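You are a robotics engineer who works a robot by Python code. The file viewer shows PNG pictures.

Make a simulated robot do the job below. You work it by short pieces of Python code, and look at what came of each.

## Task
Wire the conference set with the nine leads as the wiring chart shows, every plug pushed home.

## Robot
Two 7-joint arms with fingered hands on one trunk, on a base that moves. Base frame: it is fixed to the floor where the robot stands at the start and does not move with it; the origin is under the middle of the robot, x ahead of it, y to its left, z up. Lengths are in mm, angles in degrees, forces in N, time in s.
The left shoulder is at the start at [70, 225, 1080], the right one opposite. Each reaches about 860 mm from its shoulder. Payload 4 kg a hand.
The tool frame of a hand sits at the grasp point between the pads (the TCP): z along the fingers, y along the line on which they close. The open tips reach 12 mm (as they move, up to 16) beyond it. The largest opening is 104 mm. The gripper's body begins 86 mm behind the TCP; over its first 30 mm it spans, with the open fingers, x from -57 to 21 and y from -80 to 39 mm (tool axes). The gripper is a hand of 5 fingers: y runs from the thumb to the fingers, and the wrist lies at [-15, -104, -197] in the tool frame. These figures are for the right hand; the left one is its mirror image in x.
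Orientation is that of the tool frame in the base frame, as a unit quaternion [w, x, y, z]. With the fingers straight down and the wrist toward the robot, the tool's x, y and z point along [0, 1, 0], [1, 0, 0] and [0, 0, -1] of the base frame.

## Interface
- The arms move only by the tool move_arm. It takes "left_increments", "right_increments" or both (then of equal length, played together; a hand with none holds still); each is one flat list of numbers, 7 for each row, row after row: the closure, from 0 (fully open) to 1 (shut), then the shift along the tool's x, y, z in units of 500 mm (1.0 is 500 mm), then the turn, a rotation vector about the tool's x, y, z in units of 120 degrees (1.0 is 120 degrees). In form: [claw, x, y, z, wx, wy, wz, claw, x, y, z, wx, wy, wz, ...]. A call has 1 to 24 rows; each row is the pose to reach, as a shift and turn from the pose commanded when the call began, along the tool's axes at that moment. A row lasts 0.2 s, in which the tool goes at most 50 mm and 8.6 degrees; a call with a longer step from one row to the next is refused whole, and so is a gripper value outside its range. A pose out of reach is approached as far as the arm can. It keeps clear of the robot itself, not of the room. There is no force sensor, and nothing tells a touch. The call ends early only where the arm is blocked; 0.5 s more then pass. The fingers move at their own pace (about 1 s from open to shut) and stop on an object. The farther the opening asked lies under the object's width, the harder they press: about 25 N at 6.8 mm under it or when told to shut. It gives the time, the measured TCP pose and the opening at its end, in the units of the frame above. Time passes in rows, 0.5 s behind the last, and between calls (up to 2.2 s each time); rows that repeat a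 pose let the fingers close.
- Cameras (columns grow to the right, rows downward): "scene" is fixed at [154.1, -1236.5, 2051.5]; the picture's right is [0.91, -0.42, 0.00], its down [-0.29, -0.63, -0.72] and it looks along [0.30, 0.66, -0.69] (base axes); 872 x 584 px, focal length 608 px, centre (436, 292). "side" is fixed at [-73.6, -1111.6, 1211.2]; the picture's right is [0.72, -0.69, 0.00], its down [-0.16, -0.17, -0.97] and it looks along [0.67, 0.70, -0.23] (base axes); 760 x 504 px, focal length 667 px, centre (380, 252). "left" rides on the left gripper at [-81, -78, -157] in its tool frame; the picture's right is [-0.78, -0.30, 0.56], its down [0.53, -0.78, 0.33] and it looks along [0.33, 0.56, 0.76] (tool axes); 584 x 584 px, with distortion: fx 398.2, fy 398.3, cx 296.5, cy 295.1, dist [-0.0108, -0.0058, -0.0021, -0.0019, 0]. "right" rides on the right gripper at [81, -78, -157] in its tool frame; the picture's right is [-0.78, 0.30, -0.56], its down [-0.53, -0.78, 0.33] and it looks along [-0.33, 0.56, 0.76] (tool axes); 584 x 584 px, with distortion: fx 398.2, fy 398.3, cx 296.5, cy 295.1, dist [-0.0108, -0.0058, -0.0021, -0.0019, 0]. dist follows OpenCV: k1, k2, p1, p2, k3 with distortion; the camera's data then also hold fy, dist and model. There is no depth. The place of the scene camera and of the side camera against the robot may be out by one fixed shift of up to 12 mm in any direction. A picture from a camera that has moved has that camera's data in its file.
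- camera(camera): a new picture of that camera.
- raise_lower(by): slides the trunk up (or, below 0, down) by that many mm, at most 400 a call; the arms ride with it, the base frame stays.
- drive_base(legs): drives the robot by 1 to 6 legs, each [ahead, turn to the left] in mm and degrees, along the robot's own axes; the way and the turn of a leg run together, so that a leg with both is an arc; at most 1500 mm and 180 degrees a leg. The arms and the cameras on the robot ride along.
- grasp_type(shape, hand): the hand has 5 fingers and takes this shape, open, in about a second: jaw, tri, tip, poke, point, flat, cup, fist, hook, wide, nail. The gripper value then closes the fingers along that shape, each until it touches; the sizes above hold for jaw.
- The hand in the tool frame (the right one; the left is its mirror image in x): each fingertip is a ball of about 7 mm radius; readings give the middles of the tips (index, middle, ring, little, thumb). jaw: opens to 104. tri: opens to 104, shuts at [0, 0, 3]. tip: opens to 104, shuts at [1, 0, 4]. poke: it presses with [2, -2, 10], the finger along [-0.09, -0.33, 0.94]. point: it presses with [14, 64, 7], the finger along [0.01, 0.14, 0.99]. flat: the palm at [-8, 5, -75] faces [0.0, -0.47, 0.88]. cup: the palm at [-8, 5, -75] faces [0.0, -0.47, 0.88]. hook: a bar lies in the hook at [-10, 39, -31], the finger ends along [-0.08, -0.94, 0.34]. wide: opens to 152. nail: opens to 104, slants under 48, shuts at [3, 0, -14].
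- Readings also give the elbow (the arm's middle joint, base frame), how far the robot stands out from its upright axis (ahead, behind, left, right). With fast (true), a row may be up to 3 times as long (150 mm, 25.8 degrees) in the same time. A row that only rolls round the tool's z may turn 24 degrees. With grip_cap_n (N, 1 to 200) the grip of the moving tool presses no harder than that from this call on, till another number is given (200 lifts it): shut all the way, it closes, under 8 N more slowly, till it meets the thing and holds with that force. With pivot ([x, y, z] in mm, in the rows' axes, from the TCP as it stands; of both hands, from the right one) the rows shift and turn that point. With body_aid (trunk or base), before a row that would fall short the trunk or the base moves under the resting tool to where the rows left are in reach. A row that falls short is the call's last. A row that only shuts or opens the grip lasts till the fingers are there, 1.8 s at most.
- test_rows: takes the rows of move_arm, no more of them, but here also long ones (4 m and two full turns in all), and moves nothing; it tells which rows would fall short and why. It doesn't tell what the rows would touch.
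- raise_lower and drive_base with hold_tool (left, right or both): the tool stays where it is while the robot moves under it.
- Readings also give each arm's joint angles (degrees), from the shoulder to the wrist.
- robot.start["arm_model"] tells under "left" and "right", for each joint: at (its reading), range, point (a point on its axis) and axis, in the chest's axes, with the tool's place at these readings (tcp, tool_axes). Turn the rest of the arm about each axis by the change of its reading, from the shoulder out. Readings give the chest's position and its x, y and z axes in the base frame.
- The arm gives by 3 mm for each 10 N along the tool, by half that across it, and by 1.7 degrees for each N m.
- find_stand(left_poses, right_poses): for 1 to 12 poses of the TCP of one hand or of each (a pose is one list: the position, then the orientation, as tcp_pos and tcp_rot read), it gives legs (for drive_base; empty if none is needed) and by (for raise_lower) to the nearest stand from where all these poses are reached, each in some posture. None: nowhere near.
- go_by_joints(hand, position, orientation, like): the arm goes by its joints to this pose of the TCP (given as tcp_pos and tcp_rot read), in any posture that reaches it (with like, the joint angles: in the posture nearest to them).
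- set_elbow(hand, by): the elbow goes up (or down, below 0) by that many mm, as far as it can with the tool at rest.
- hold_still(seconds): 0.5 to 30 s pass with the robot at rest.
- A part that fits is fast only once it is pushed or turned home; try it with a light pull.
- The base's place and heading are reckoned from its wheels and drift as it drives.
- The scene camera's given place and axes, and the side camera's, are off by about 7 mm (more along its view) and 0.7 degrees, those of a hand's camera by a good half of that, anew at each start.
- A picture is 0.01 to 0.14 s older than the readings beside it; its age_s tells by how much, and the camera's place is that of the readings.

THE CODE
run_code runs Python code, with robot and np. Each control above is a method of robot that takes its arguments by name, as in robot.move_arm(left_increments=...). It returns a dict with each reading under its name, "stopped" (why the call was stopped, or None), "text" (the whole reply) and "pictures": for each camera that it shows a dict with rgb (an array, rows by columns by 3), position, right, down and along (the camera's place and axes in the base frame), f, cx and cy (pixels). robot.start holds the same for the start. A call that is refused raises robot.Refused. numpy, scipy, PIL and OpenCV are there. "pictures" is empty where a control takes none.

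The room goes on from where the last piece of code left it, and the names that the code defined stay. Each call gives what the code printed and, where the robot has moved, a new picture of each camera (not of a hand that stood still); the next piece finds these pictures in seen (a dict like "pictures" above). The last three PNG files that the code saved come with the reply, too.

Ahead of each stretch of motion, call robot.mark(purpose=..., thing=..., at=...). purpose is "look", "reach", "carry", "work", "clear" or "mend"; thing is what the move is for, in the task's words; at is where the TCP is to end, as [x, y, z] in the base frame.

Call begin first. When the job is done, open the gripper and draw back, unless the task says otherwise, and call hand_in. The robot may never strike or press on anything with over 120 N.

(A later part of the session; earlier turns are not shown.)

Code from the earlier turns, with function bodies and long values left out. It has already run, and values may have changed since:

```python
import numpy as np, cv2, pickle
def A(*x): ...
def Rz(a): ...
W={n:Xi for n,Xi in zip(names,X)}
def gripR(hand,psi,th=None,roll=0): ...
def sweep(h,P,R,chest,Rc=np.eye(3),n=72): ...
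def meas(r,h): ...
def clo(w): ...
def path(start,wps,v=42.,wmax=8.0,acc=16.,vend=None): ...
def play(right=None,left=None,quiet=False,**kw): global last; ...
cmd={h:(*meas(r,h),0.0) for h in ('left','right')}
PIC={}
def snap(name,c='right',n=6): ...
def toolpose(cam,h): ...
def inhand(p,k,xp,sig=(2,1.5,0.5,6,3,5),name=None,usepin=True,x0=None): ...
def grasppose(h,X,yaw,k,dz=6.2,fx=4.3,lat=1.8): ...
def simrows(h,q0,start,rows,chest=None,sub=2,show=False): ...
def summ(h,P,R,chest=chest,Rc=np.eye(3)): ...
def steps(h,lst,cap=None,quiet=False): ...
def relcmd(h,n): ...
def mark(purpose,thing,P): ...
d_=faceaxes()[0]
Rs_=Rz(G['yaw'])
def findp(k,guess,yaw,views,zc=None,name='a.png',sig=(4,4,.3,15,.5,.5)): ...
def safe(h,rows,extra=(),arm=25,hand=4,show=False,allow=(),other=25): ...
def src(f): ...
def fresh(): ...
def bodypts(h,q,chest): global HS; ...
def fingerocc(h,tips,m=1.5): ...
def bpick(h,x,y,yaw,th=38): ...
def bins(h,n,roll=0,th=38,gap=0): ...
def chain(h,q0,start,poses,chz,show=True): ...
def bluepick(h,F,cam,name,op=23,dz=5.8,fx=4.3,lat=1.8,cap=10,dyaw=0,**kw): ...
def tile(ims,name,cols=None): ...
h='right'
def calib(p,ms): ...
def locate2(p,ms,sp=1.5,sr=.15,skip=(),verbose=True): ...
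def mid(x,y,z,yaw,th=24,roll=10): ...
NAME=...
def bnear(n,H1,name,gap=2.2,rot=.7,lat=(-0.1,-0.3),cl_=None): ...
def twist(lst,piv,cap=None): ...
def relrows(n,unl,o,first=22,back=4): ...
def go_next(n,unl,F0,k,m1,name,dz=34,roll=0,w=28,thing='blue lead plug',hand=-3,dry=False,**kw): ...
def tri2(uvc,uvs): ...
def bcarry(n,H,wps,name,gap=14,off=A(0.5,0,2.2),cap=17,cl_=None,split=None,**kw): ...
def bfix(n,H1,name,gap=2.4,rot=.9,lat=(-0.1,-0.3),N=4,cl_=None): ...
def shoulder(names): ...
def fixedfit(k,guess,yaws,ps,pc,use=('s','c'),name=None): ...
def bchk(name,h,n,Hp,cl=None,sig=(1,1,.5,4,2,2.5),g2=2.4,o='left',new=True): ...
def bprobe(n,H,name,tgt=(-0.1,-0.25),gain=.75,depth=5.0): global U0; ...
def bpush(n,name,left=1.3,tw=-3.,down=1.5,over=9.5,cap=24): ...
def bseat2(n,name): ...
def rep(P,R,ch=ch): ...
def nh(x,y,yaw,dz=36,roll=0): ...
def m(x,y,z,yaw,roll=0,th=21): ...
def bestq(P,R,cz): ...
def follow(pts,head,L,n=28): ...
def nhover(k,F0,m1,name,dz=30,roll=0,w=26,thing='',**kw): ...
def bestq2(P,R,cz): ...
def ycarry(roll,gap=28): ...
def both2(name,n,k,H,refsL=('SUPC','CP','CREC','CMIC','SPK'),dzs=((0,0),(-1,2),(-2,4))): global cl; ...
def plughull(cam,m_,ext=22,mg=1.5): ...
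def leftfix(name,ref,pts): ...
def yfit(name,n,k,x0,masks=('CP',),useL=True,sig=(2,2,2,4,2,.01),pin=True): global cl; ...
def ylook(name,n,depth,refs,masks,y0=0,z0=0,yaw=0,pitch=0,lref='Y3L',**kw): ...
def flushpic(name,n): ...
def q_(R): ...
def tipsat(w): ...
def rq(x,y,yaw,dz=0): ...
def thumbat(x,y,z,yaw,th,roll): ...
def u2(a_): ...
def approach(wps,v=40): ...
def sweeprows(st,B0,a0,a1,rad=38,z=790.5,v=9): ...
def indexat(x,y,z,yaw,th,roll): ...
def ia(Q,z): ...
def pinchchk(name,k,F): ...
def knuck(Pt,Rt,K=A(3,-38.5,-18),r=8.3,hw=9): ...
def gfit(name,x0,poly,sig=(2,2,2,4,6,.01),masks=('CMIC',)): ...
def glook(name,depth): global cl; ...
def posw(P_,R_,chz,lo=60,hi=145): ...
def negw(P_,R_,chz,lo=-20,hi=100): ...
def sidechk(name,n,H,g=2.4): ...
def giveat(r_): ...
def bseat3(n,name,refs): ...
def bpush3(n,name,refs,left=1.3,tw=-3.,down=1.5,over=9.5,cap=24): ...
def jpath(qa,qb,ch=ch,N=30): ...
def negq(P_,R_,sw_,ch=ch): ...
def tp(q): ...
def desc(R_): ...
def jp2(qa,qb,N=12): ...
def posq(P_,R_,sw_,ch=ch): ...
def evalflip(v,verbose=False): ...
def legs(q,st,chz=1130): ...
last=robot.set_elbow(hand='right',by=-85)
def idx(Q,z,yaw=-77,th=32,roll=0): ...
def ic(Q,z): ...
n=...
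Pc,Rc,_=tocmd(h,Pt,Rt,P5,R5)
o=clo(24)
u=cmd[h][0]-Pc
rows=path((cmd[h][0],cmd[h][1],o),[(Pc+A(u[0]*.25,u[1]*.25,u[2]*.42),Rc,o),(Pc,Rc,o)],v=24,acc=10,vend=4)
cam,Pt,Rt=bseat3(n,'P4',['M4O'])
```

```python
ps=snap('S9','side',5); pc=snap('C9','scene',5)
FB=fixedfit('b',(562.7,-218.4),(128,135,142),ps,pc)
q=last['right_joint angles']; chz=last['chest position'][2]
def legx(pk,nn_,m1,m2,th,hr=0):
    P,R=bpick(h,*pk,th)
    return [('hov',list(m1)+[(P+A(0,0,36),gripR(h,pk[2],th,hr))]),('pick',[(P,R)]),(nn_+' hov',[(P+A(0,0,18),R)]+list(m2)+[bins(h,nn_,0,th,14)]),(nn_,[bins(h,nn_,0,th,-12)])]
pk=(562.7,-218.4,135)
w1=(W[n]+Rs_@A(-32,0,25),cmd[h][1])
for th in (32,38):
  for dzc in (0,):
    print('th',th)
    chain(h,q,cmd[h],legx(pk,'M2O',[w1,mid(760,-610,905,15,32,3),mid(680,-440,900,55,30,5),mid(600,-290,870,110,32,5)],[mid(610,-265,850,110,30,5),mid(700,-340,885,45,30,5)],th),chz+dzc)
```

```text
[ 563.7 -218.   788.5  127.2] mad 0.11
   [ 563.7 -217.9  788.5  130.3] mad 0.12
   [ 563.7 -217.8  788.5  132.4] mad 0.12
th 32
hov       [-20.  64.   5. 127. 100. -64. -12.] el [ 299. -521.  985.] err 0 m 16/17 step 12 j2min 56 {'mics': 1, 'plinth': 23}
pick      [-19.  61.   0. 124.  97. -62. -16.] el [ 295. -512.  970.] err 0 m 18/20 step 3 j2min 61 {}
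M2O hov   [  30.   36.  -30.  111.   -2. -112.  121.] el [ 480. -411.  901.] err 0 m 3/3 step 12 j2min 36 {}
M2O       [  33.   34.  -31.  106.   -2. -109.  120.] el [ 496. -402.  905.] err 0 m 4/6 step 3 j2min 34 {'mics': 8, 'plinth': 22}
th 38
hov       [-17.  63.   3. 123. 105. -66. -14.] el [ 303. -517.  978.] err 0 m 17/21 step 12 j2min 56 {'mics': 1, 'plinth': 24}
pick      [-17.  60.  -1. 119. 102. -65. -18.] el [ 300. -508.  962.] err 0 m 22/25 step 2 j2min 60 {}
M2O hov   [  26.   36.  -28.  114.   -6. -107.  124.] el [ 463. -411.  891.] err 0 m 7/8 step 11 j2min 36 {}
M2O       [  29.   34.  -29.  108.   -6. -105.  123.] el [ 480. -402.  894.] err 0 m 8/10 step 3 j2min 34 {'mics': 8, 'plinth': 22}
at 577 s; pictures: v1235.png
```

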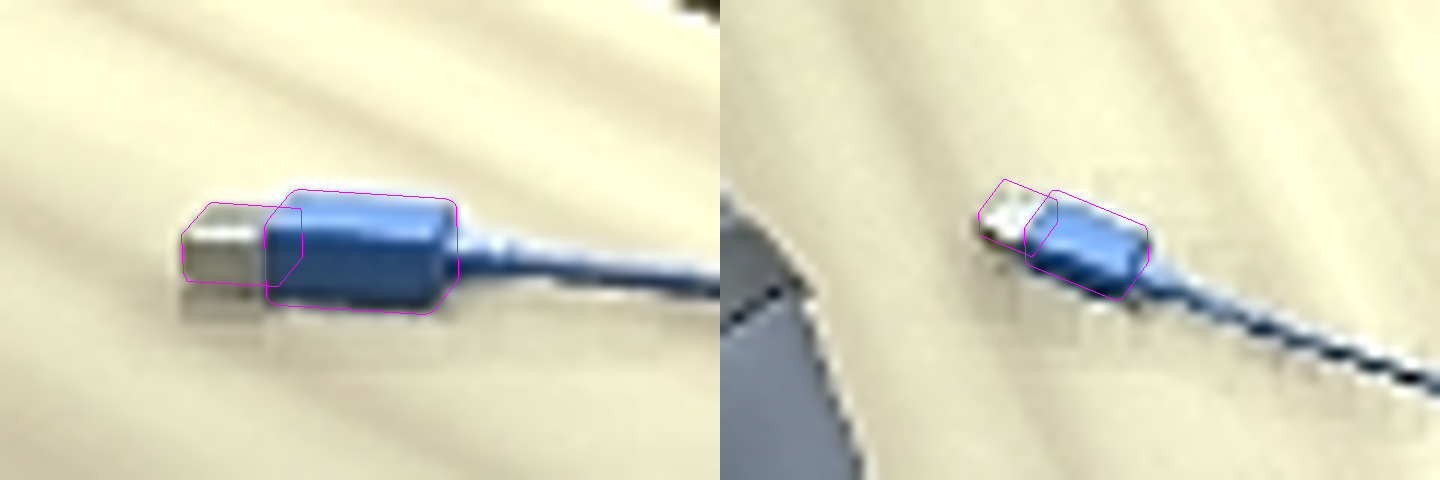

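```python
pk=(563.5,-218.0,129)
for th,dzc,m2 in ((38,0,[mid(610,-265,850,105,36,3),mid(700,-335,885,45,36,3)]),(38,0,[mid(620,-255,850,100,38,0),mid(720,-320,885,40,38,0)]),(38,40,[mid(610,-265,850,105,36,3),mid(700,-335,885,45,36,3)])):
    print('th',th,dzc)
    chain(h,q,cmd[h],legx(pk,'M2O',[w1,mid(760,-610,905,15,36,3),mid(680,-440,900,55,34,5),mid(600,-290,870,105,36,3)],m2,th),chz+dzc)
P_,R_=bins(h,'M2O',0,38,-12); print(summ(h,P_,R_,A(258,1,chz)))
for s in sweep(h,P_,R_,A(258,1,chz),np.eye(3)):
    if s[1][5]<0 and s[1][1]<90 and s[3]>0: print(s[0],np.round(s[1]),np.round(s[3]))
```

```text
th 38 0
hov       [-24.  62.   9. 125. 102. -62. -10.] el [ 285. -516.  979.] err 0 m 16/19 step 15 j2min 55 {'mics': 1, 'plinth': 24}
pick      [-23.  59.   3. 122. 100. -61. -14.] el [ 282. -507.  964.] err 0 m 19/22 step 3 j2min 59 {}
M2O hov   [  23.   32.  -23.  114.  -11. -106.  119.] el [ 457. -390.  873.] err 0 m 6/9 step 11 j2min 32 {}
M2O       [  27.   30.  -24.  108.  -11. -104.  118.] el [ 475. -382.  877.] err 0 m 9/11 step 3 j2min 30 {'mics': 8, 'plinth': 22}
th 38 0
hov       [-24.  62.   9. 125. 102. -62. -10.] el [ 285. -516.  979.] err 0 m 16/19 step 15 j2min 55 {'mics': 1, 'plinth': 24}
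pick      [-23.  59.   3. 122. 100. -61. -14.] el [ 282. -507.  964.] err 0 m 19/22 step 3 j2min 59 {}
M2O hov   [  20.   25.  -17.  114.  -18. -105.  111.] el [ 452. -359.  852.] err 0 m 4/10 step 12 j2min 25 {'arm-table': 12}
M2O       [  24.   24.  -18.  108.  -17. -102.  111.] el [ 471. -352.  858.] err 0 m 11/13 step 3 j2min 24 {'mics': 8, 'plinth': 22, 'arm-table': 13}
th 38 40
hov       [-22.  68.  -3. 121. 106. -50. -17.] el [ 300. -530. 1047.] err 0 m 16/23 step 14 j2min 55 {'mics': 1, 'plinth': 24}
pick      [-19.  64.  -9. 117. 104. -51. -21.] el [ 298. -519. 1022.] err 0 m 24/27 step 3 j2min 64 {}
M2O hov   [  18.   27.  -20.  111.  -17. -100.  118.] el [ 436. -369.  891.] err 0 m 9/15 step 13 j2min 27 {}
M2O       [ 22.  26. -21. 105. -17. -98. 117.] el [ 456. -362.  896.] err 0 m 16/17 step 3 j2min 26 {'mics': 8, 'plinth': 22}
pos -25..25 80..125 | neg -25..95
-30.0 [ 26. -22.  22. 108. -51. -73.  71.] 1.0
-25.0 [ 24. -19.  18. 108. -49. -77.  74.] 4.0
-20.0 [ 23. -15.  15. 108. -47. -80.  77.] 8.0
-15.0 [ 22. -11.  11. 108. -45. -83.  80.] 12.0
-10.0 [ 22.  -7.   8. 108. -42. -86.  83.] 16.0
-5.0 [ 21.  -3.   5. 108. -40. -88.  86.] 20.0
0.0 [ 21.   1.   2. 108. -37. -91.  89.] 24.0
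5.0 [ 21.   5.  -1. 108. -34. -93.  92.] 22.0
10.0 [ 21.   9.  -4. 108. -31. -95.  96.] 20.0
15.0 [ 22.  12.  -8. 108. -28. -98. 100.] 17.0
20.0 [ 22.  16. -11. 108. -24. -99. 103.] 16.0
25.0 [  23.   20.  -14.  108.  -21. -101.  107.] 14.0
30.0 [  24.   24.  -18.  108.  -17. -102.  111.] 13.0
35.0 [  26.   28.  -21.  108.  -14. -103.  115.] 12.0
40.0 [  28.   31.  -25.  108.  -10. -104.  120.] 11.0
45.0 [  30.   35.  -30.  108.   -6. -105.  124.] 10.0
50.0 [  32.   38.  -34.  108.   -2. -105.  128.] 10.0
55.0 [  35.   41.  -39.  108.    2. -105.  133.] 10.0
60.0 [  39.   44.  -45.  108.    6. -105.  137.] 10.0
65.0 [  43.   47.  -51.  108.    9. -104.  141.] 11.0
70.0 [  48.   49.  -58.  108.   13. -104.  145.] 11.0
75.0 [  53.   51.  -65.  108.   17. -102.  149.] 13.0
80.0 [  59.   52.  -72.  108.   21. -101.  153.] 14.0
85.0 [ 65.  53. -81. 108.  24. -99. 157.] 15.0
90.0 [ 72.  54. -89. 108.  27. -98. 161.] 11.0
95.0 [ 79.  53. -97. 108.  31. -96. 165.] 7.0
100.0 [  85.   53. -106.  108.   34.  -93.  168.] 4.0
105.0 [  91.   51. -113.  108.   37.  -91.  172.] 0.0
at 577 s; pictures: none, as the robot has not moved
```

```python
m1=[mid(760,-610,905,15,36,3),mid(680,-440,900,55,34,5),mid(600,-290,870,105,36,3)]
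res=go_next(n,(-12.2,0.3,7.0),pk,'b',m1,'Q0',dz=34,roll=0,w=28)
if res: F,cam,p=res
```

```text
24 rows; err 0.0 margin 17 end 23 step 16 q [-23.  66.   5. 124. 105. -58. -11.] elbow [ 293. -526.  998.] {('table', 'hand'): 1, ('mics', 'hand'): -3, ('plinth', 'hand'): 18, ('gooseneck', 'hand'): 36} other None | every row is in reach 
  NOT OK [(('mics', 'hand'), -3)]
at 577 s; pictures: scene, side
```

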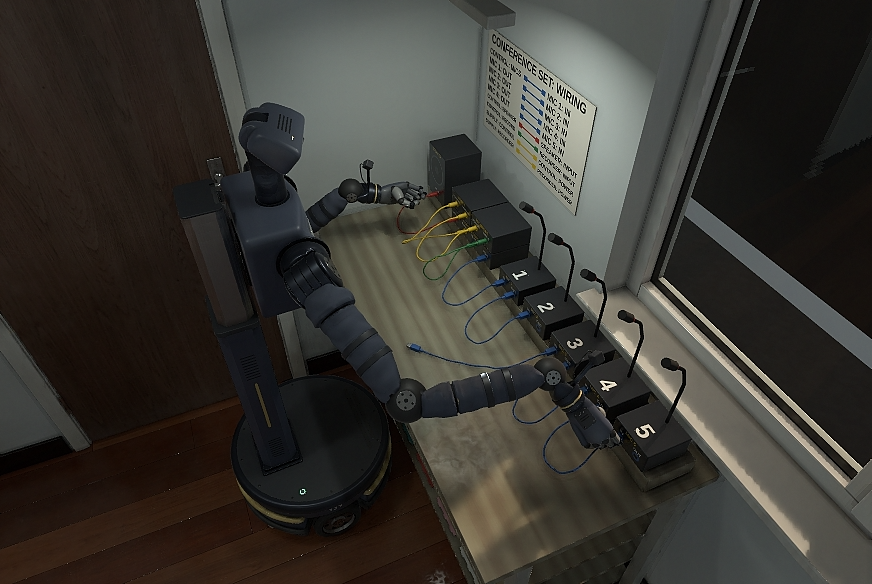

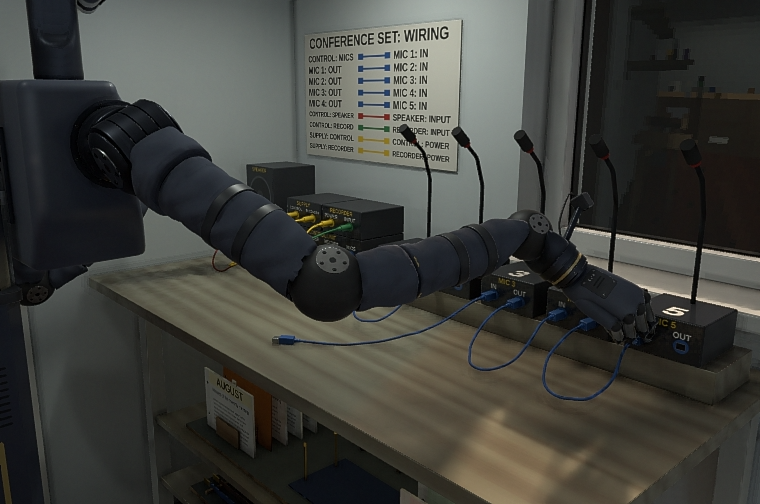

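```python
res=go_next(n,(-12.6,0.3,7.0),pk,'b',m1,'Q0',dz=34,roll=0,w=28,hand=-5)
if res: F,cam,p=res
```

```text
24 rows; err 0.0 margin 17 end 23 step 16 q [-23.  66.   5. 124. 105. -58. -11.] elbow [ 293. -526.  998.] {('table', 'hand'): 1, ('mics', 'hand'): -3, ('plinth', 'hand'): 18, ('gooseneck', 'hand'): 36} other None | every row is in reach 
Traceback (most recent call last):
  File "code527", line 1, in <module>
    res=go_next(n,(-12.6,0.3,7.0),pk,'b',m1,'Q0',dz=34,roll=0,w=28,hand=-5)
  File "code366", line 16, in go_next
    mark('reach',thing+', after letting go of the plug in '+NAME[n],Ph); play(right=rows)
                                                            ~~~~^^^
KeyError: 'M5I'
at 577 s; pictures: scene, side
```

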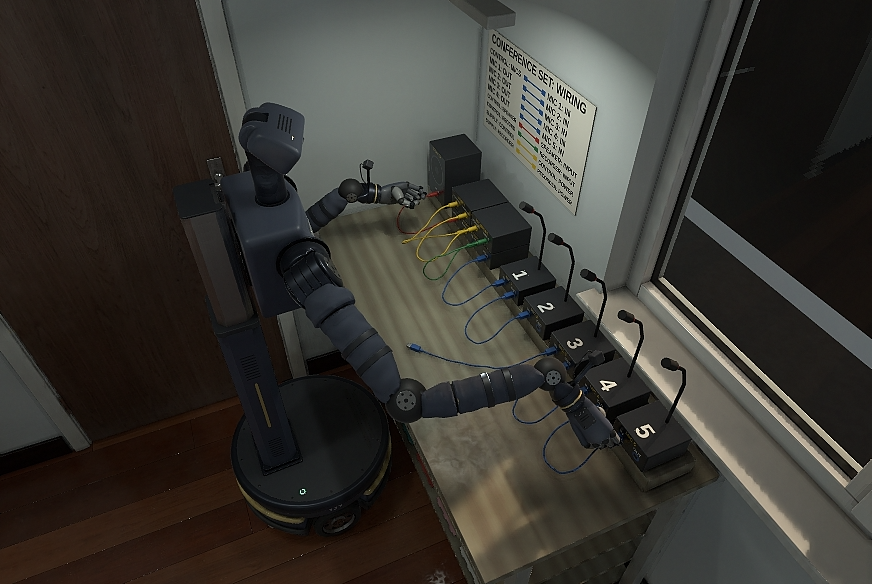

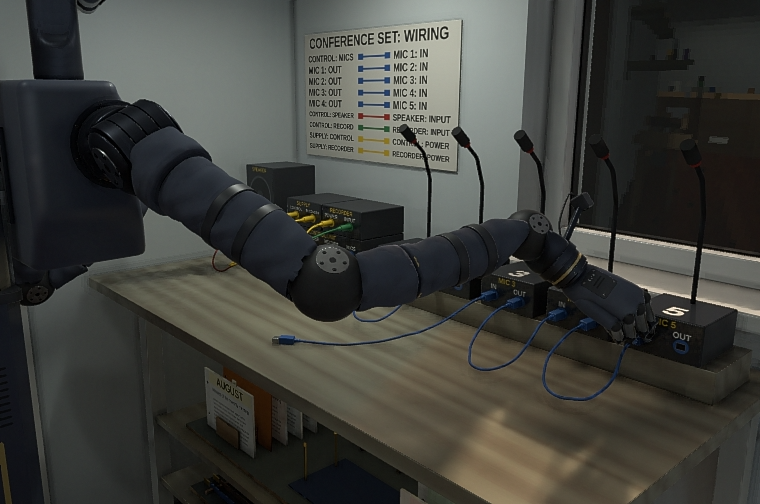

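```python
NAME.setdefault('M5I','MIC 5 IN'); NAME.setdefault('M2O','MIC 2 OUT')
res=go_next(n,(-12.6,0.3,7.0),pk,'b',m1,'Q0',dz=34,roll=0,w=28,hand=-5)
if res: F,cam,p=res
```

```text
24 rows; err 0.0 margin 17 end 23 step 16 q [-23.  66.   5. 124. 105. -58. -11.] elbow [ 293. -526.  998.] {('table', 'hand'): 1, ('mics', 'hand'): -3, ('plinth', 'hand'): 18, ('gooseneck', 'hand'): 36} other None | every row is in reach 
r t583.3 [ 569.6 -223.9  826. ] err [-0.08 -1.13 -2.  ] [-0.29  0.01 -0.01] w 27.8 q [-22.  62.   7. 125. 102. -62. -10.] el [ 287. -516.  977.] cz 1126.1
plug [ 562.73 -220.81  788.5   128.91   -0.01    0.  ] sd [0.11 0.16 0.3  0.88 0.5  0.5 ] mad 0.04
  along -0.25 -> [ 562.71 -220.82  788.5   128.87   -0.01    0.01] mad 0.02
at 583 s; pictures: scene, right, side, v1236.png
```

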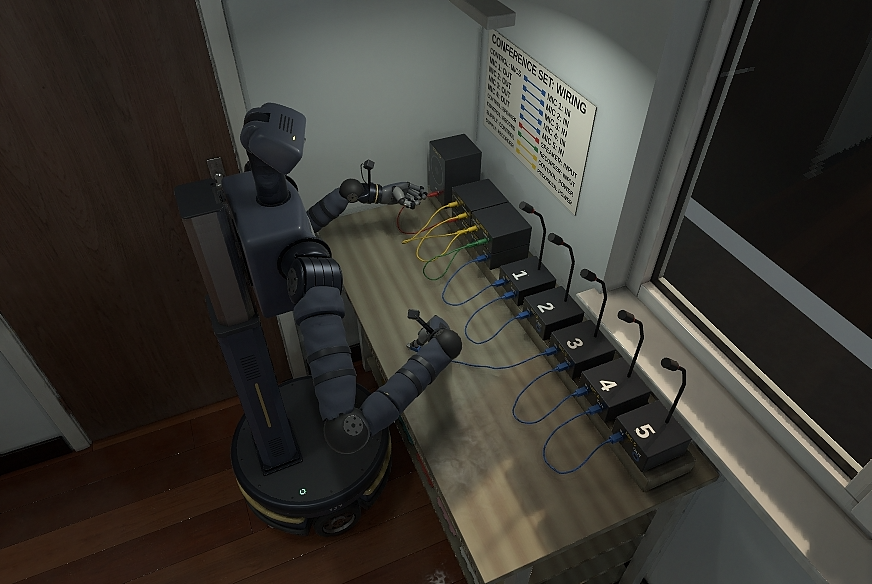

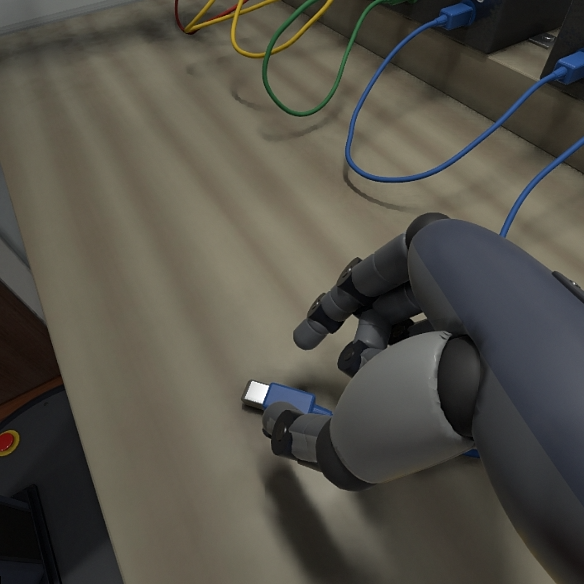

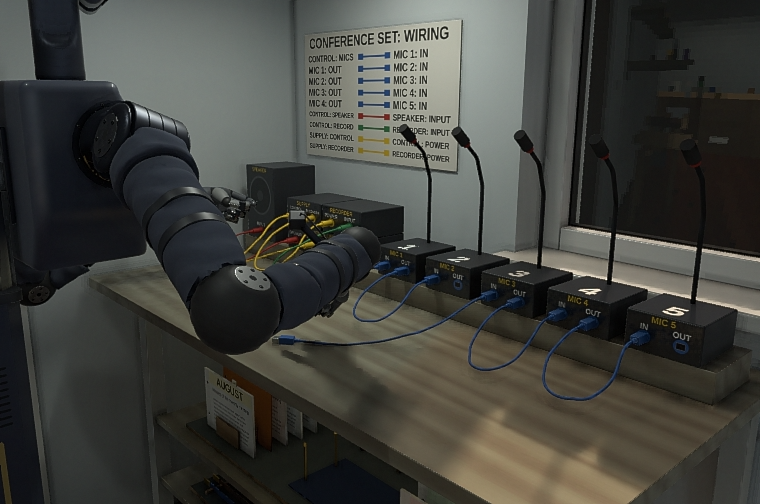

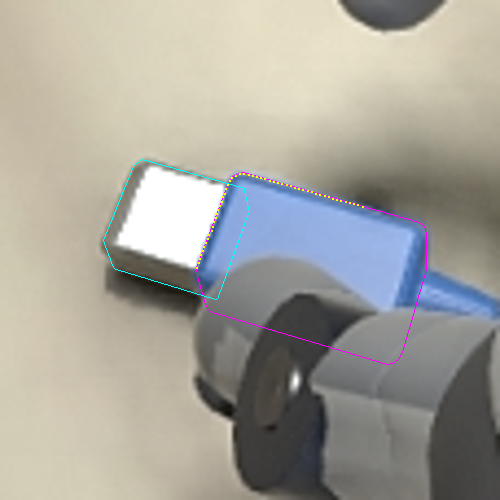

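```python
p=PIC['Q0']; Pt,Rt=toolpose(cam,h); print('no refs',Pt-cmd[h][0],meas(last,h)[0]-cmd[h][0],p['dpose'],list(p['rings']))
import copy
d0=p['dpose'].copy()
cam2=locate2(p,['CMIC','M1I']); Pt2,Rt2=toolpose(cam2,h); print('refs',Pt2-cmd[h][0])
occ=fingerocc(h,np.array(last[h+'_fingertips']))
F2=findp('b',F['X'][:2],F['x'][3],[(p,cam2,occ)],name=fresh())
print(Rz(129).T@(F['X']-Pt),Rz(129).T@(F2['X']-Pt2))
Pg,Rg=grasppose(h,F['X'],F['x'][3],'b',4.6,3.8,1.8)
o_=simrows(h,last[h+'_joint angles'],cmd[h],[(Pg,Rg,.7)],sub=4)
B=bodypts(h,o_[-1][0],np.array(last['chest position'])); 
for i,(x,r_) in enumerate(zip(B[0][:22],B[1][:22])): print(i,np.round(Rg.T@(x-Pg)),r_,round(x[2]-r_-782.3,1))
```

```text
no refs [-2.1  -0.49 -1.82] [-0.08 -1.13 -2.  ] [0. 0. 0. 0. 0. 0.] []
refs [-2.1  -0.49 -1.82]
plug [ 562.73 -220.81  788.5   128.91   -0.01    0.  ] sd [0.11 0.16 0.3  0.88 0.5  0.5 ] mad 0.04
  along -0.25 -> [ 562.71 -220.82  788.5   128.87   -0.01    0.01] mad 0.02
[  4.97   2.25 -37.68] [  4.97   2.25 -37.68]
0 [ 0. 22.  3.] 7.0 1.4
1 [  0. -23.   3.] 8.0 0.4
2 [  3.  28. -15.] 8.0 16.5
3 [  5.  32. -38.] 9.0 34.8
4 [  8.  30. -68.] 11.0 58.3
5 [-12.  30. -30.] 9.0 18.1
6 [-10.   8. -28.] 8.0 18.7
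7 [-30.  28. -35.] 9.0 10.9
8 [-28.   2. -33.] 8.0 11.6
9 [-46.  22. -45.] 8.0 9.9
10 [-42.   2. -42.] 8.0 10.0
11 [-48.  25. -72.] 11.0 27.0
12 [  0. -30. -22.] 10.0 18.1
13 [  2. -38. -55.] 14.0 41.4
14 [  3. -40. -85.] 20.0 59.6
15 [-15.  -0. -95.] 28.0 48.4
16 [-40.  -5. -95.] 20.0 41.0
17 [ -15.  -40. -125.] 38.0 62.1
18 [ -15.  -72. -155.] 44.0 79.7
19 [ -15. -104. -197.] 50.0 106.8
20 [  81.  -78. -157.] 24.0 160.4
21 [  45.  -78. -165.] 14.0 154.5
at 583 s; pictures: v1237.png
```

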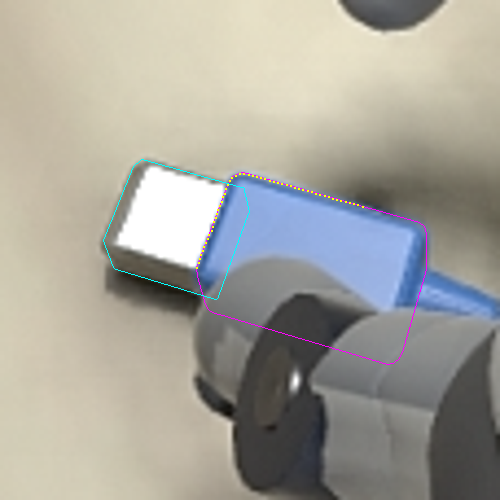

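```python
mark('reach','blue lead plug',grasppose(h,F['X'],F['x'][3],'b',4.4,3.8,1.8)[0])
H=bluepick(h,F,cam,'Q1',op=23,dz=4.4,fx=3.8,cap=12)
print(H['x'] if H else None)
```

```text
5 rows; err 0.0 margin 20 end 23 step 2 q [-22.  59.   3. 121. 100. -61. -14.] elbow [ 283. -506.  961.] {('table', 'hand'): 2} other None | every row is in reach 
r t585.8 [ 569.1 -221.9  794.4] err [ 0.5   0.26 -0.32] [-0.16 -0.2  -0.03] w 11.5 q [-22.  59.   3. 121. 100. -61. -14.] el [ 281. -508.  962.] cz 1126.1
true-target [1.88 1.05 0.96] [ 1.  12.8  4.2] [  0.  -10.5   3.1] []
in hand [ 2.8  -0.26 -4.39  0.85 -0.8  -0.05] sd [0.12 0.21 0.38 0.57 0.89 2.03] mad 0.11 94 tip [27.99  0.12 -4.74]
[ 2.8  -0.26 -4.39  0.85 -0.8  -0.05]
at 586 s; pictures: scene, right, side, v1238.png
```

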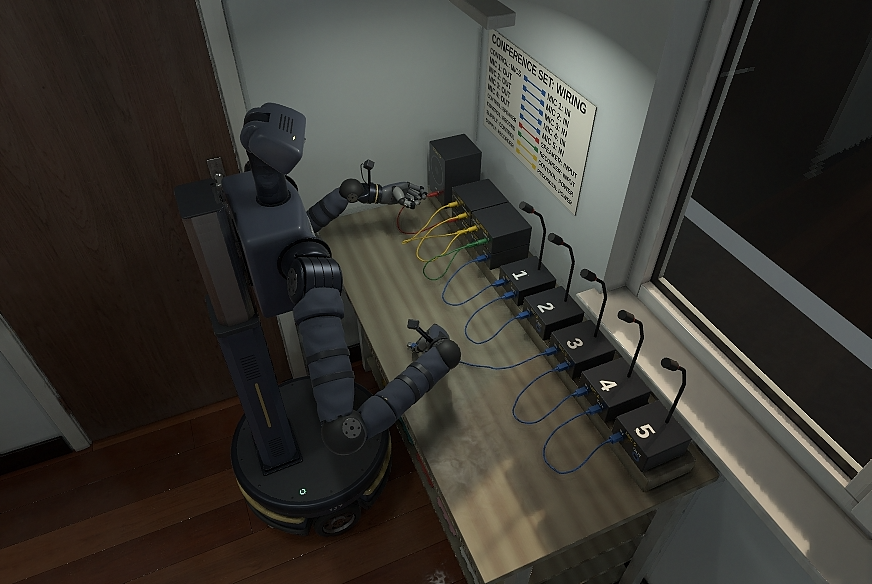

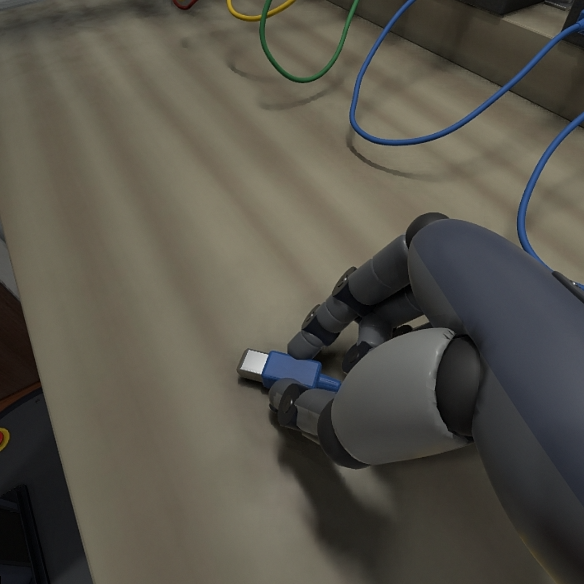

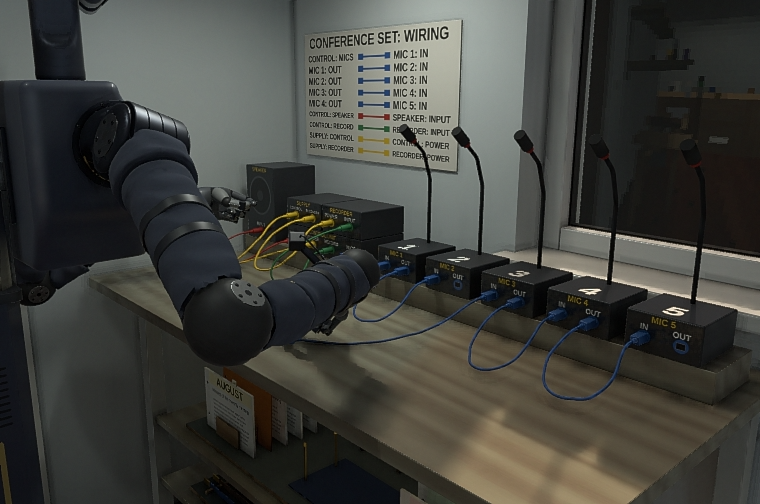

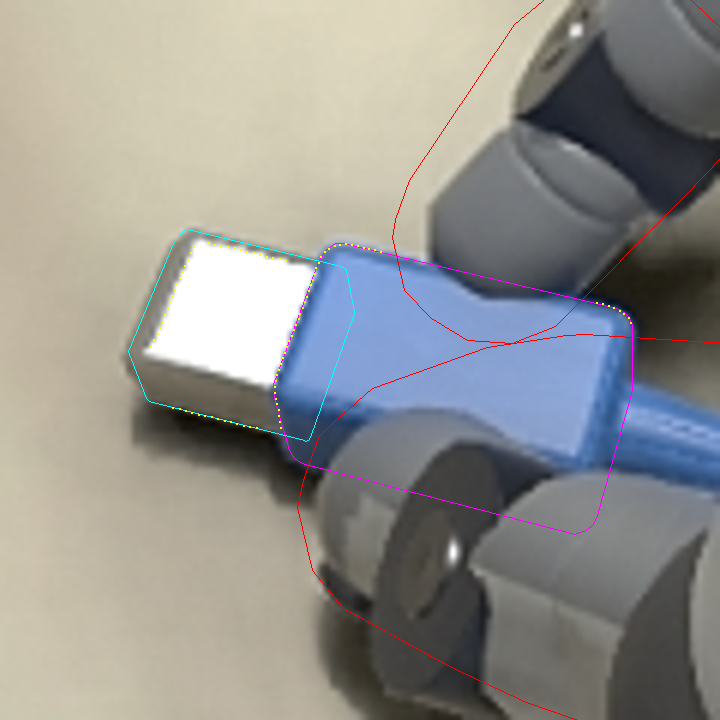

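```python
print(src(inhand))
for z0 in (-3.5,-5,-6.5):
    Hx=inhand(PIC['Q1'],'b',[2.8,-.3+(z0+4.4)*.45,z0,0.8,0,0],sig=(2,2,3,6,.3,.5))
print(list(PIC)[-45:])
```

```text
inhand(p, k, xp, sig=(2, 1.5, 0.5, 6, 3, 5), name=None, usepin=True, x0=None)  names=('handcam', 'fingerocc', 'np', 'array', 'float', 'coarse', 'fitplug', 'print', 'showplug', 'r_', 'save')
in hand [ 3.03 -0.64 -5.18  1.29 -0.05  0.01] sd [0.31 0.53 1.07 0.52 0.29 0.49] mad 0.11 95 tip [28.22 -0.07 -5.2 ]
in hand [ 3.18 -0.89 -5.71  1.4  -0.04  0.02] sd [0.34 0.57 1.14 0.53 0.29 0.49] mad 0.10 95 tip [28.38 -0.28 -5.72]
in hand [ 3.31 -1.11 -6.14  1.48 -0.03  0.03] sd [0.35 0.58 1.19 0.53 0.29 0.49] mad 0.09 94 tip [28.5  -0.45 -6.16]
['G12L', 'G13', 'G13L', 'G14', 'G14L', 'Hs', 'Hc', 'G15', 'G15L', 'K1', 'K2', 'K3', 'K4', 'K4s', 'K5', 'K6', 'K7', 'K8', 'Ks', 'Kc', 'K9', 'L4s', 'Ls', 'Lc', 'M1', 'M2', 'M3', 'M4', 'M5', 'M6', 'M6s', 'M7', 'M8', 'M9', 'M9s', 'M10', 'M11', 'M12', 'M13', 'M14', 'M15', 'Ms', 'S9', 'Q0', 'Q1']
at 586 s; pictures: none, as the robot has not moved
```

```python
TH=32.
for nm in ['K1','K2','K3','M1','M2','M3','M4']:
    p_=PIC[nm]; t=np.array(p_['r']['right_fingertips']); print(nm,t[0],t[4],np.round(p_['r']['right_tcp_pos'] if 'right_tcp_pos' in p_['r'] else meas(p_['r'],'right')[0],1))
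    if t[0][1]-t[4][1]<26:
        try: Hx=inhand(p_,'b',[3.,-.6,-5,0.,0,0],sig=(2,2,3,6,2,2))
        except Exception as e: print(e)
TH=38.
```

```text
K1 [-0.2 21.1  4.9] [ -0.3 -22.1   3. ] [ 516.1 -243.7  829.9]
K2 [ 2.3 11.   3.6] [ -1.1 -13.6   2.6] [ 515.8 -246.9  792.9]
in hand [ 3.57  1.6  -5.01  2.17 -0.39 -0.9 ] sd [0.2  0.45 1.   0.62 1.04 1.38] mad 0.06 114 tip [28.76  2.55 -5.18]
K3 [ 0.7 11.7  4.3] [  2.4 -14.2   3.2] [ 820.9 -430.9  859.8]
in hand [ 3.97  2.26 -2.73 -3.3   2.24  0.47] sd [0.27 0.68 1.44 0.64 1.18 1.64] mad 0.09 91 tip [29.11  0.81 -1.74]
M1 [-0.4 24.9  4.4] [ -0.3 -24.8   2.6] [ 652.  -760.2  827.3]
M2 [-0.4 24.9  4.4] [ -0.3 -24.8   2.6] [ 672.8 -759.9  796.2]
M3 [ 0.8 10.3  4.9] [ -0.1 -12.9   2.4] [ 666.3 -758.1  795.2]
in hand [ 3.72  0.76 -6.72  2.05 -2.07 -1.13] sd [0.27 0.67 1.48 0.72 1.25 1.61] mad 0.12 83 tip [28.88  1.66 -7.62]
M4 [ 1.1 11.   5.2] [ -0.3 -13.6   3.1] [ 666.7 -758.4  792.4]
in hand [ 3.56  1.74 -4.51  1.78 -1.4  -1.  ] sd [0.2  0.48 1.04 0.64 1.16 1.49] mad 0.15 105 tip [28.74  2.52 -5.12]
at 586 s; pictures: none, as the robot has not moved
```

```python
P,R,_=cmd[h]; P2_=P+Rz(129)@A(-.4,-1.8,0)+A(0,0,-1.7); R2_=Rz(1.2)@R
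mark('mend','blue lead plug: lower pinch',P2_)
r=play(right=[(P,R,clo(20)),(P2_,R2_,clo(20)),(P2_,R2_,1.0)],grip_cap_n=12)
t=np.array(r['right_fingertips']); print(t[0],t[4])
p=snap('Q2',h,5)
Hx=inhand(p,'b',[3.,-.6,-5,0.,0,0],sig=(2,2,3,6,2,2))
H=inhand(p,'b',[3.5,1,-4.2,0.,0,0],sig=(2,1.5,.4,6,1.5,3)); tile([H['im']],fresh())
```

```text
r t587.9 [ 570.5 -221.5  794.1] err [ 0.25 -0.17  1.08] [-0.08 -0.12 -0.3 ] w 10.6 q [-20.  58.   2. 120. 100. -62. -15.] el [ 287. -507.  958.] cz 1126.1
[ 0.6 11.3  3.6] [  0.7 -13.1   3. ]
in hand [ 4.01  0.83 -4.42  2.62 -0.32 -0.56] sd [0.29 0.47 0.96 0.74 1.1  1.66] mad 0.08 98 tip [29.19  1.98 -4.56]
in hand [ 3.94  0.94 -4.18  2.54 -0.34 -1.  ] sd [0.12 0.23 0.37 0.69 0.91 1.99] mad 0.08 99 tip [29.12  2.06 -4.34]
at 588 s; pictures: scene, side, v1239.png
```

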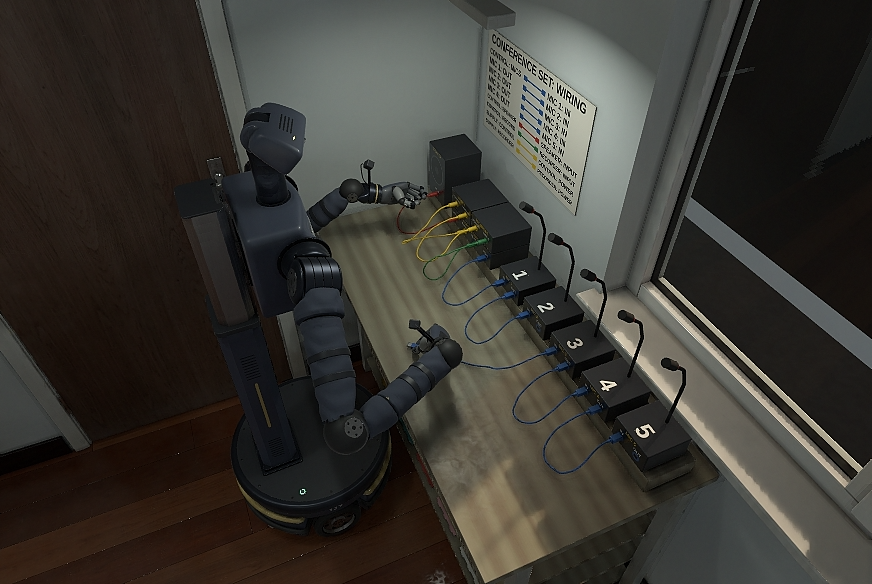

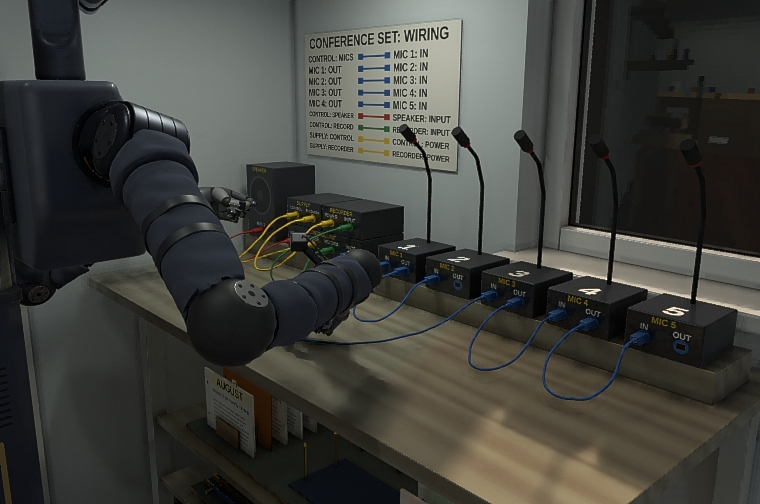

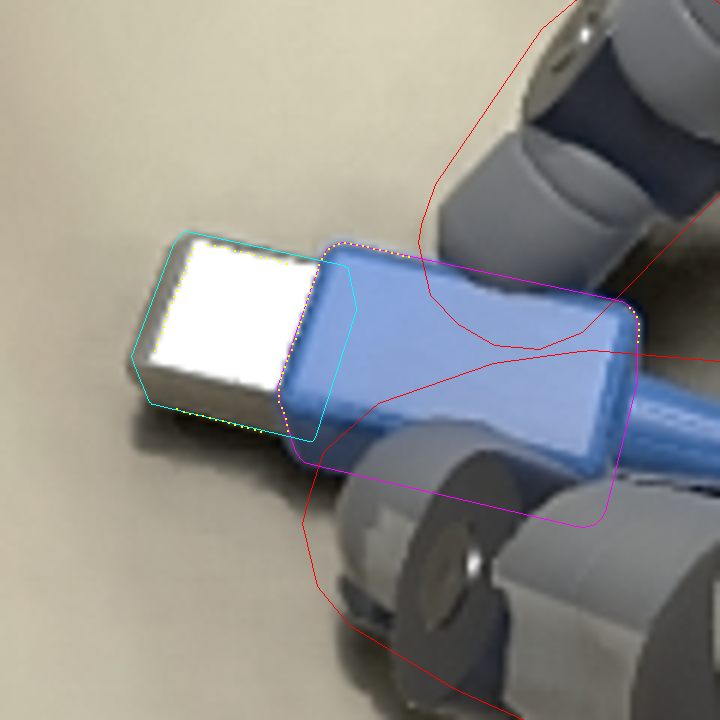

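```python
n='M2O'
H1=bcarry(n,H,[mid(610,-265,850,105,36,3),mid(700,-335,885,45,36,3)],'Q3',cap=18,off=A(-1,-.3,-.5))
```

```text
24 rows; err 0.0 margin 6 end 9 step 11 q [  26.   33.  -26.  113.  -10. -108.  123.] elbow [ 465. -395.  880.] {('table', 'hand'): 7, ('table', 'arm'): 39, ('mics', 'hand'): 6, ('plinth', 'hand'): 20} other None | every row is in reach 
r t593.2 [ 822.5 -345.4  860.6] err [ 0.08 -0.35  0.92] [-0.01  0.03  0.15] w 9.7 q [  24.   30.  -23.  113.  -13. -108.  120.] el [ 461. -385.  871.] cz 1127.7
  fix [-0.14 -1.72  0.11 -0.03  0.02  0.04] {'M2O': [-0.2, -0.1], '*M2I': [0.4, 0.1], '*M3I': [0.3, 0.1], '*M3O': [-0.1, -0.0]}
in hand [ 3.95  1.06 -4.14  0.79  0.84 -0.64] sd [0.14 0.23 0.44 0.77 1.29 1.6 ] mad 0.04 61 tip [29.14  1.41 -3.76]
  true-cmd [-0.9  -0.34 -0.34] load [-2.3  -1.1  -0.03] 
  TIP M2O [-14.52  -0.62   0.52] ang [-1.66  0.74 -0.27]
[0.6, 11.3, 3.6] [0.6, -13.4, 2.8]
at 593 s; pictures: scene, right, side, v1240.png
```

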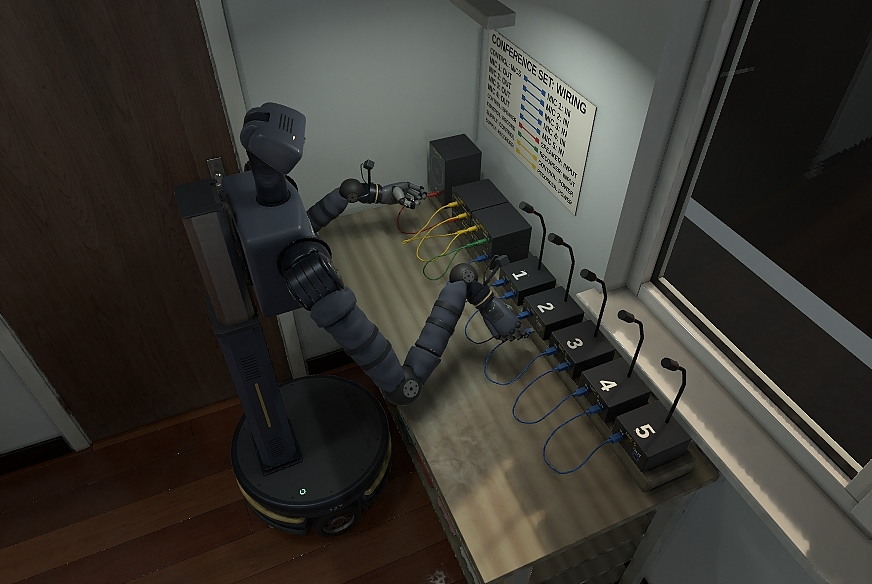

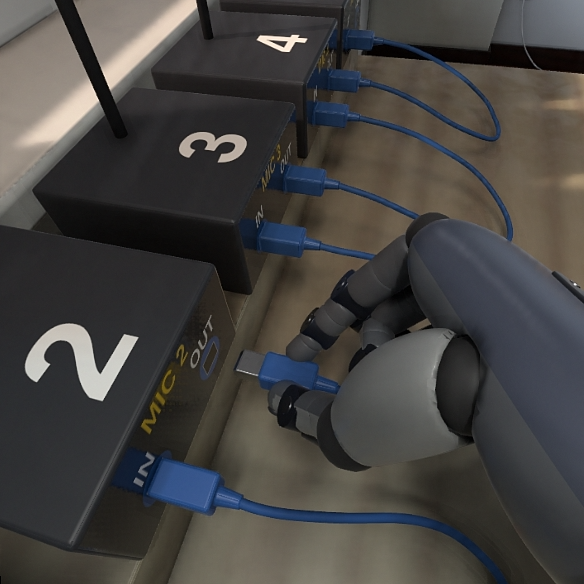

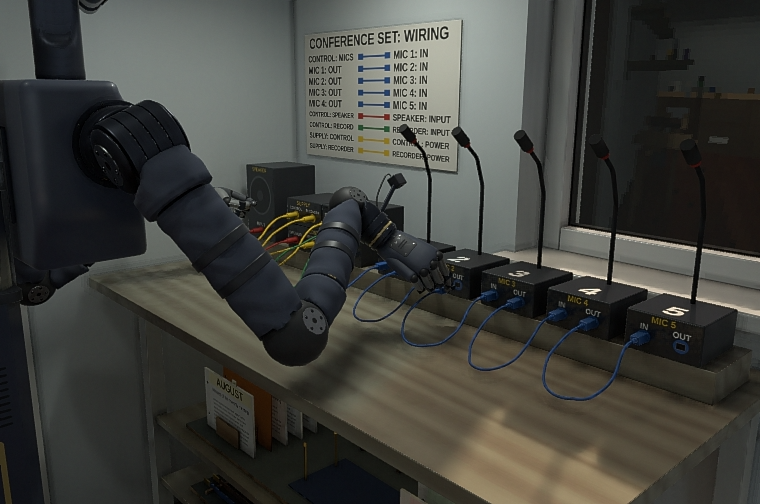

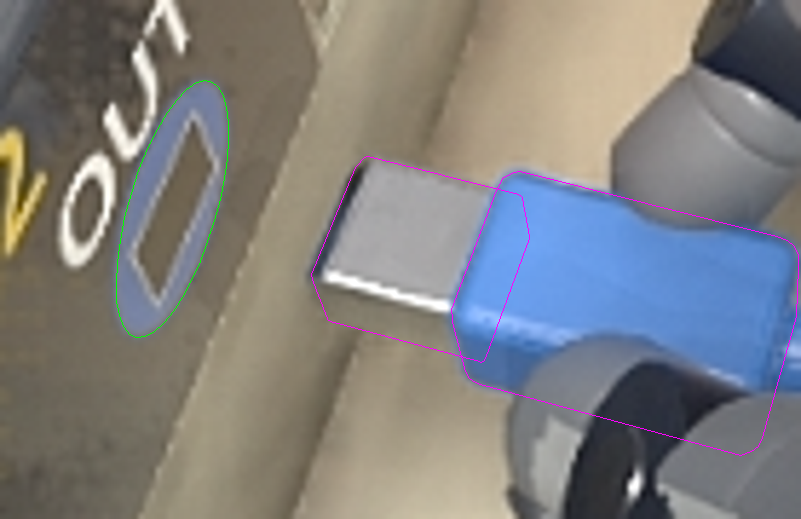

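```python
refs=['M2I','M3I','M3O']
calib(PIC['Q3'],refs)
H2=bnear(n,H1,'Q4',gap=2.0,rot=.55,lat=(-0.35,-0.5))
```

```text
seat M2I [-0.16 -0.01 -0.  ] mad 0.11
  seat M3I [-0.23  0.12 -0.  ] mad 0.15
  seat M3O [-0.19  0.2  -0.  ] mad 0.16
r t594.2 [ 834.3 -344.4  859. ] err [-0.67  1.2   0.13] [ 0.2  -0.02  0.03] w 9.6 q [  25.   30.  -23.  110.  -12. -106.  119.] el [ 468. -381.  872.] cz 1127.7
  fix [-0.45 -0.74  0.68 -0.01 -0.    0.05] {'M2O': [-0.2, -0.0], '*M2I': [0.0, -0.0], '*M3I': [0.0, 0.1], '*M3O': [0.0, -0.0]}
in hand [ 3.63  1.12 -4.13  2.01  1.09 -1.18] sd [0.15 0.23 0.45 0.78 1.3  1.54] mad 0.03 61 tip [28.81  2.01 -3.65]
  true-cmd [-1.25 -0.32 -0.52] load [-2.3  -0.53 -0.03] 
  TIP M2O [-2.66  0.28 -0.61] ang [ 0.44  0.48 -0.65]
[0.6, 11.3, 3.6] [-0.1, -12.5, 2.4]
at 594 s; pictures: scene, right, side, v1241.png
```

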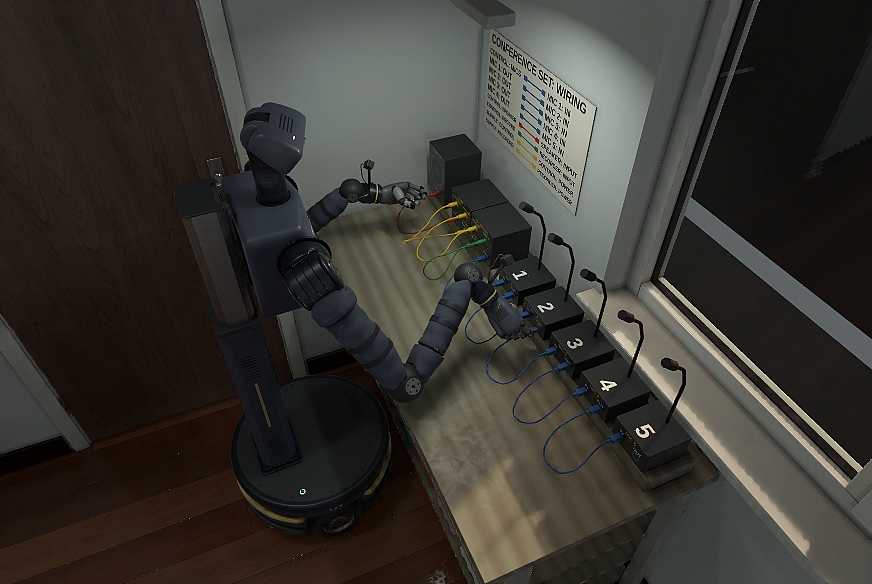

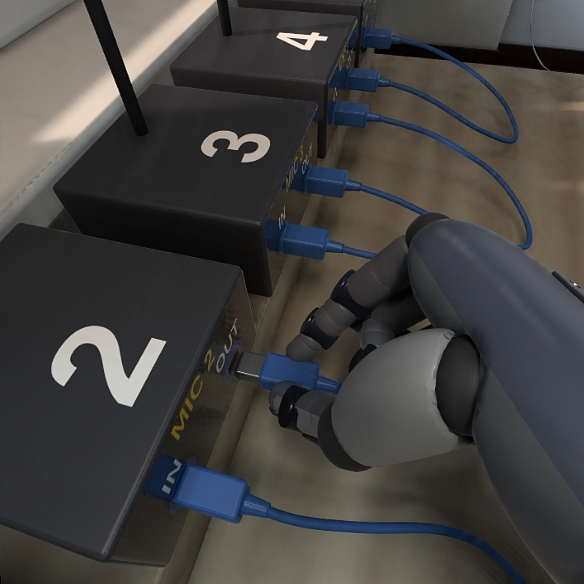

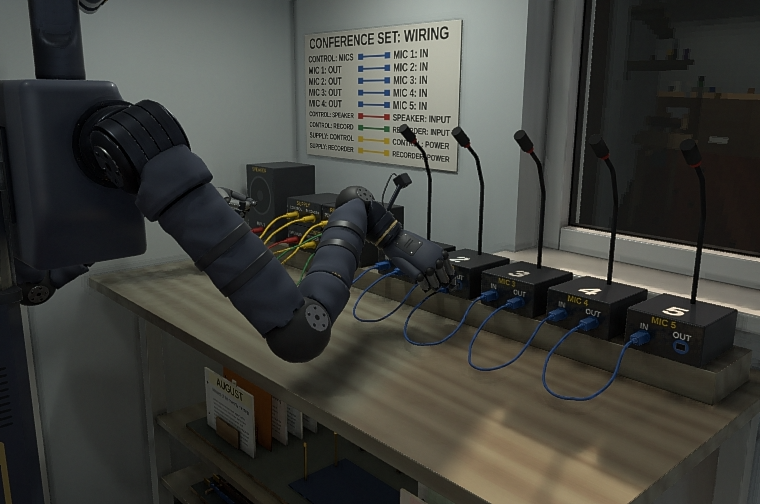

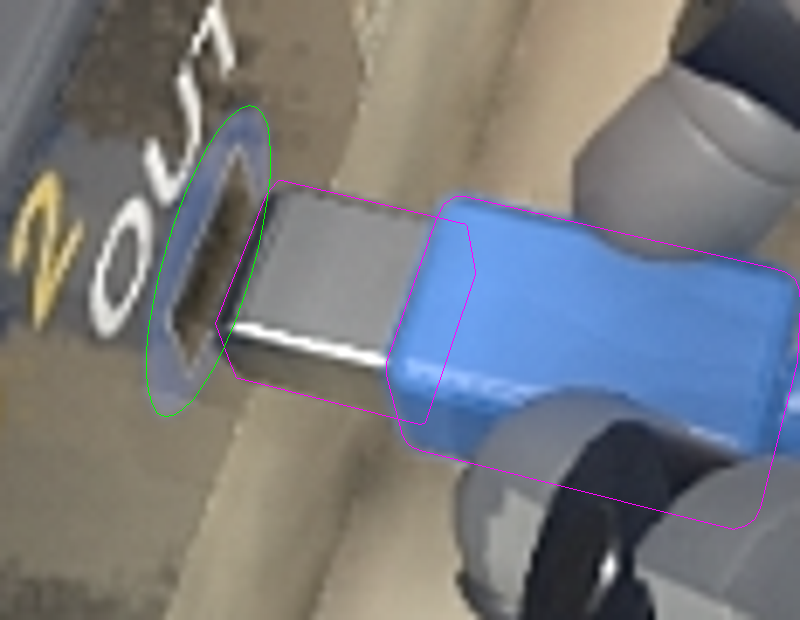

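```python
mark('carry','blue lead plug to MIC 2 OUT',cmd[h][0]+d_*1.9)
steps(h,[(1.0,-.6,0),(1.9,-.75,0)])
H3=bchk('Q5',h,n,H2['x']); print(last['right_fingertips'][0],last['right_fingertips'][4])
```

```text
r t595.1 [ 836.2 -346.5  859.3] err [-0.64 -0.1   0.43] [ 0.2  -0.02  0.03] w 9.6 q [  26.   29.  -23.  110.  -12. -106.  118.] el [ 468. -379.  871.] cz 1127.7
  fix [-0.41 -1.43 -0.25 -0.01  0.    0.12] {'M2O': [-0.1, -0.0], '*M2I': [-0.0, -0.0], '*M3I': [0.1, 0.1], '*M3O': [-0.0, -0.0]}
in hand [ 3.49  1.16 -4.11  2.73  1.22 -1.53] sd [0.15 0.24 0.46 0.78 1.32 1.68] mad 0.04 59 tip [28.65  2.36 -3.57]
  true-cmd [-0.84 -0.38 -0.32] load [-2.3  -0.53 -0.03] 
  TIP M2O [-0.5  -0.15 -0.28] ang [ 1.21  0.71 -0.99]
[0.6, 11.3, 3.6] [0.0, -11.7, 3.1]
at 595 s; pictures: scene, side, v1242.png
```

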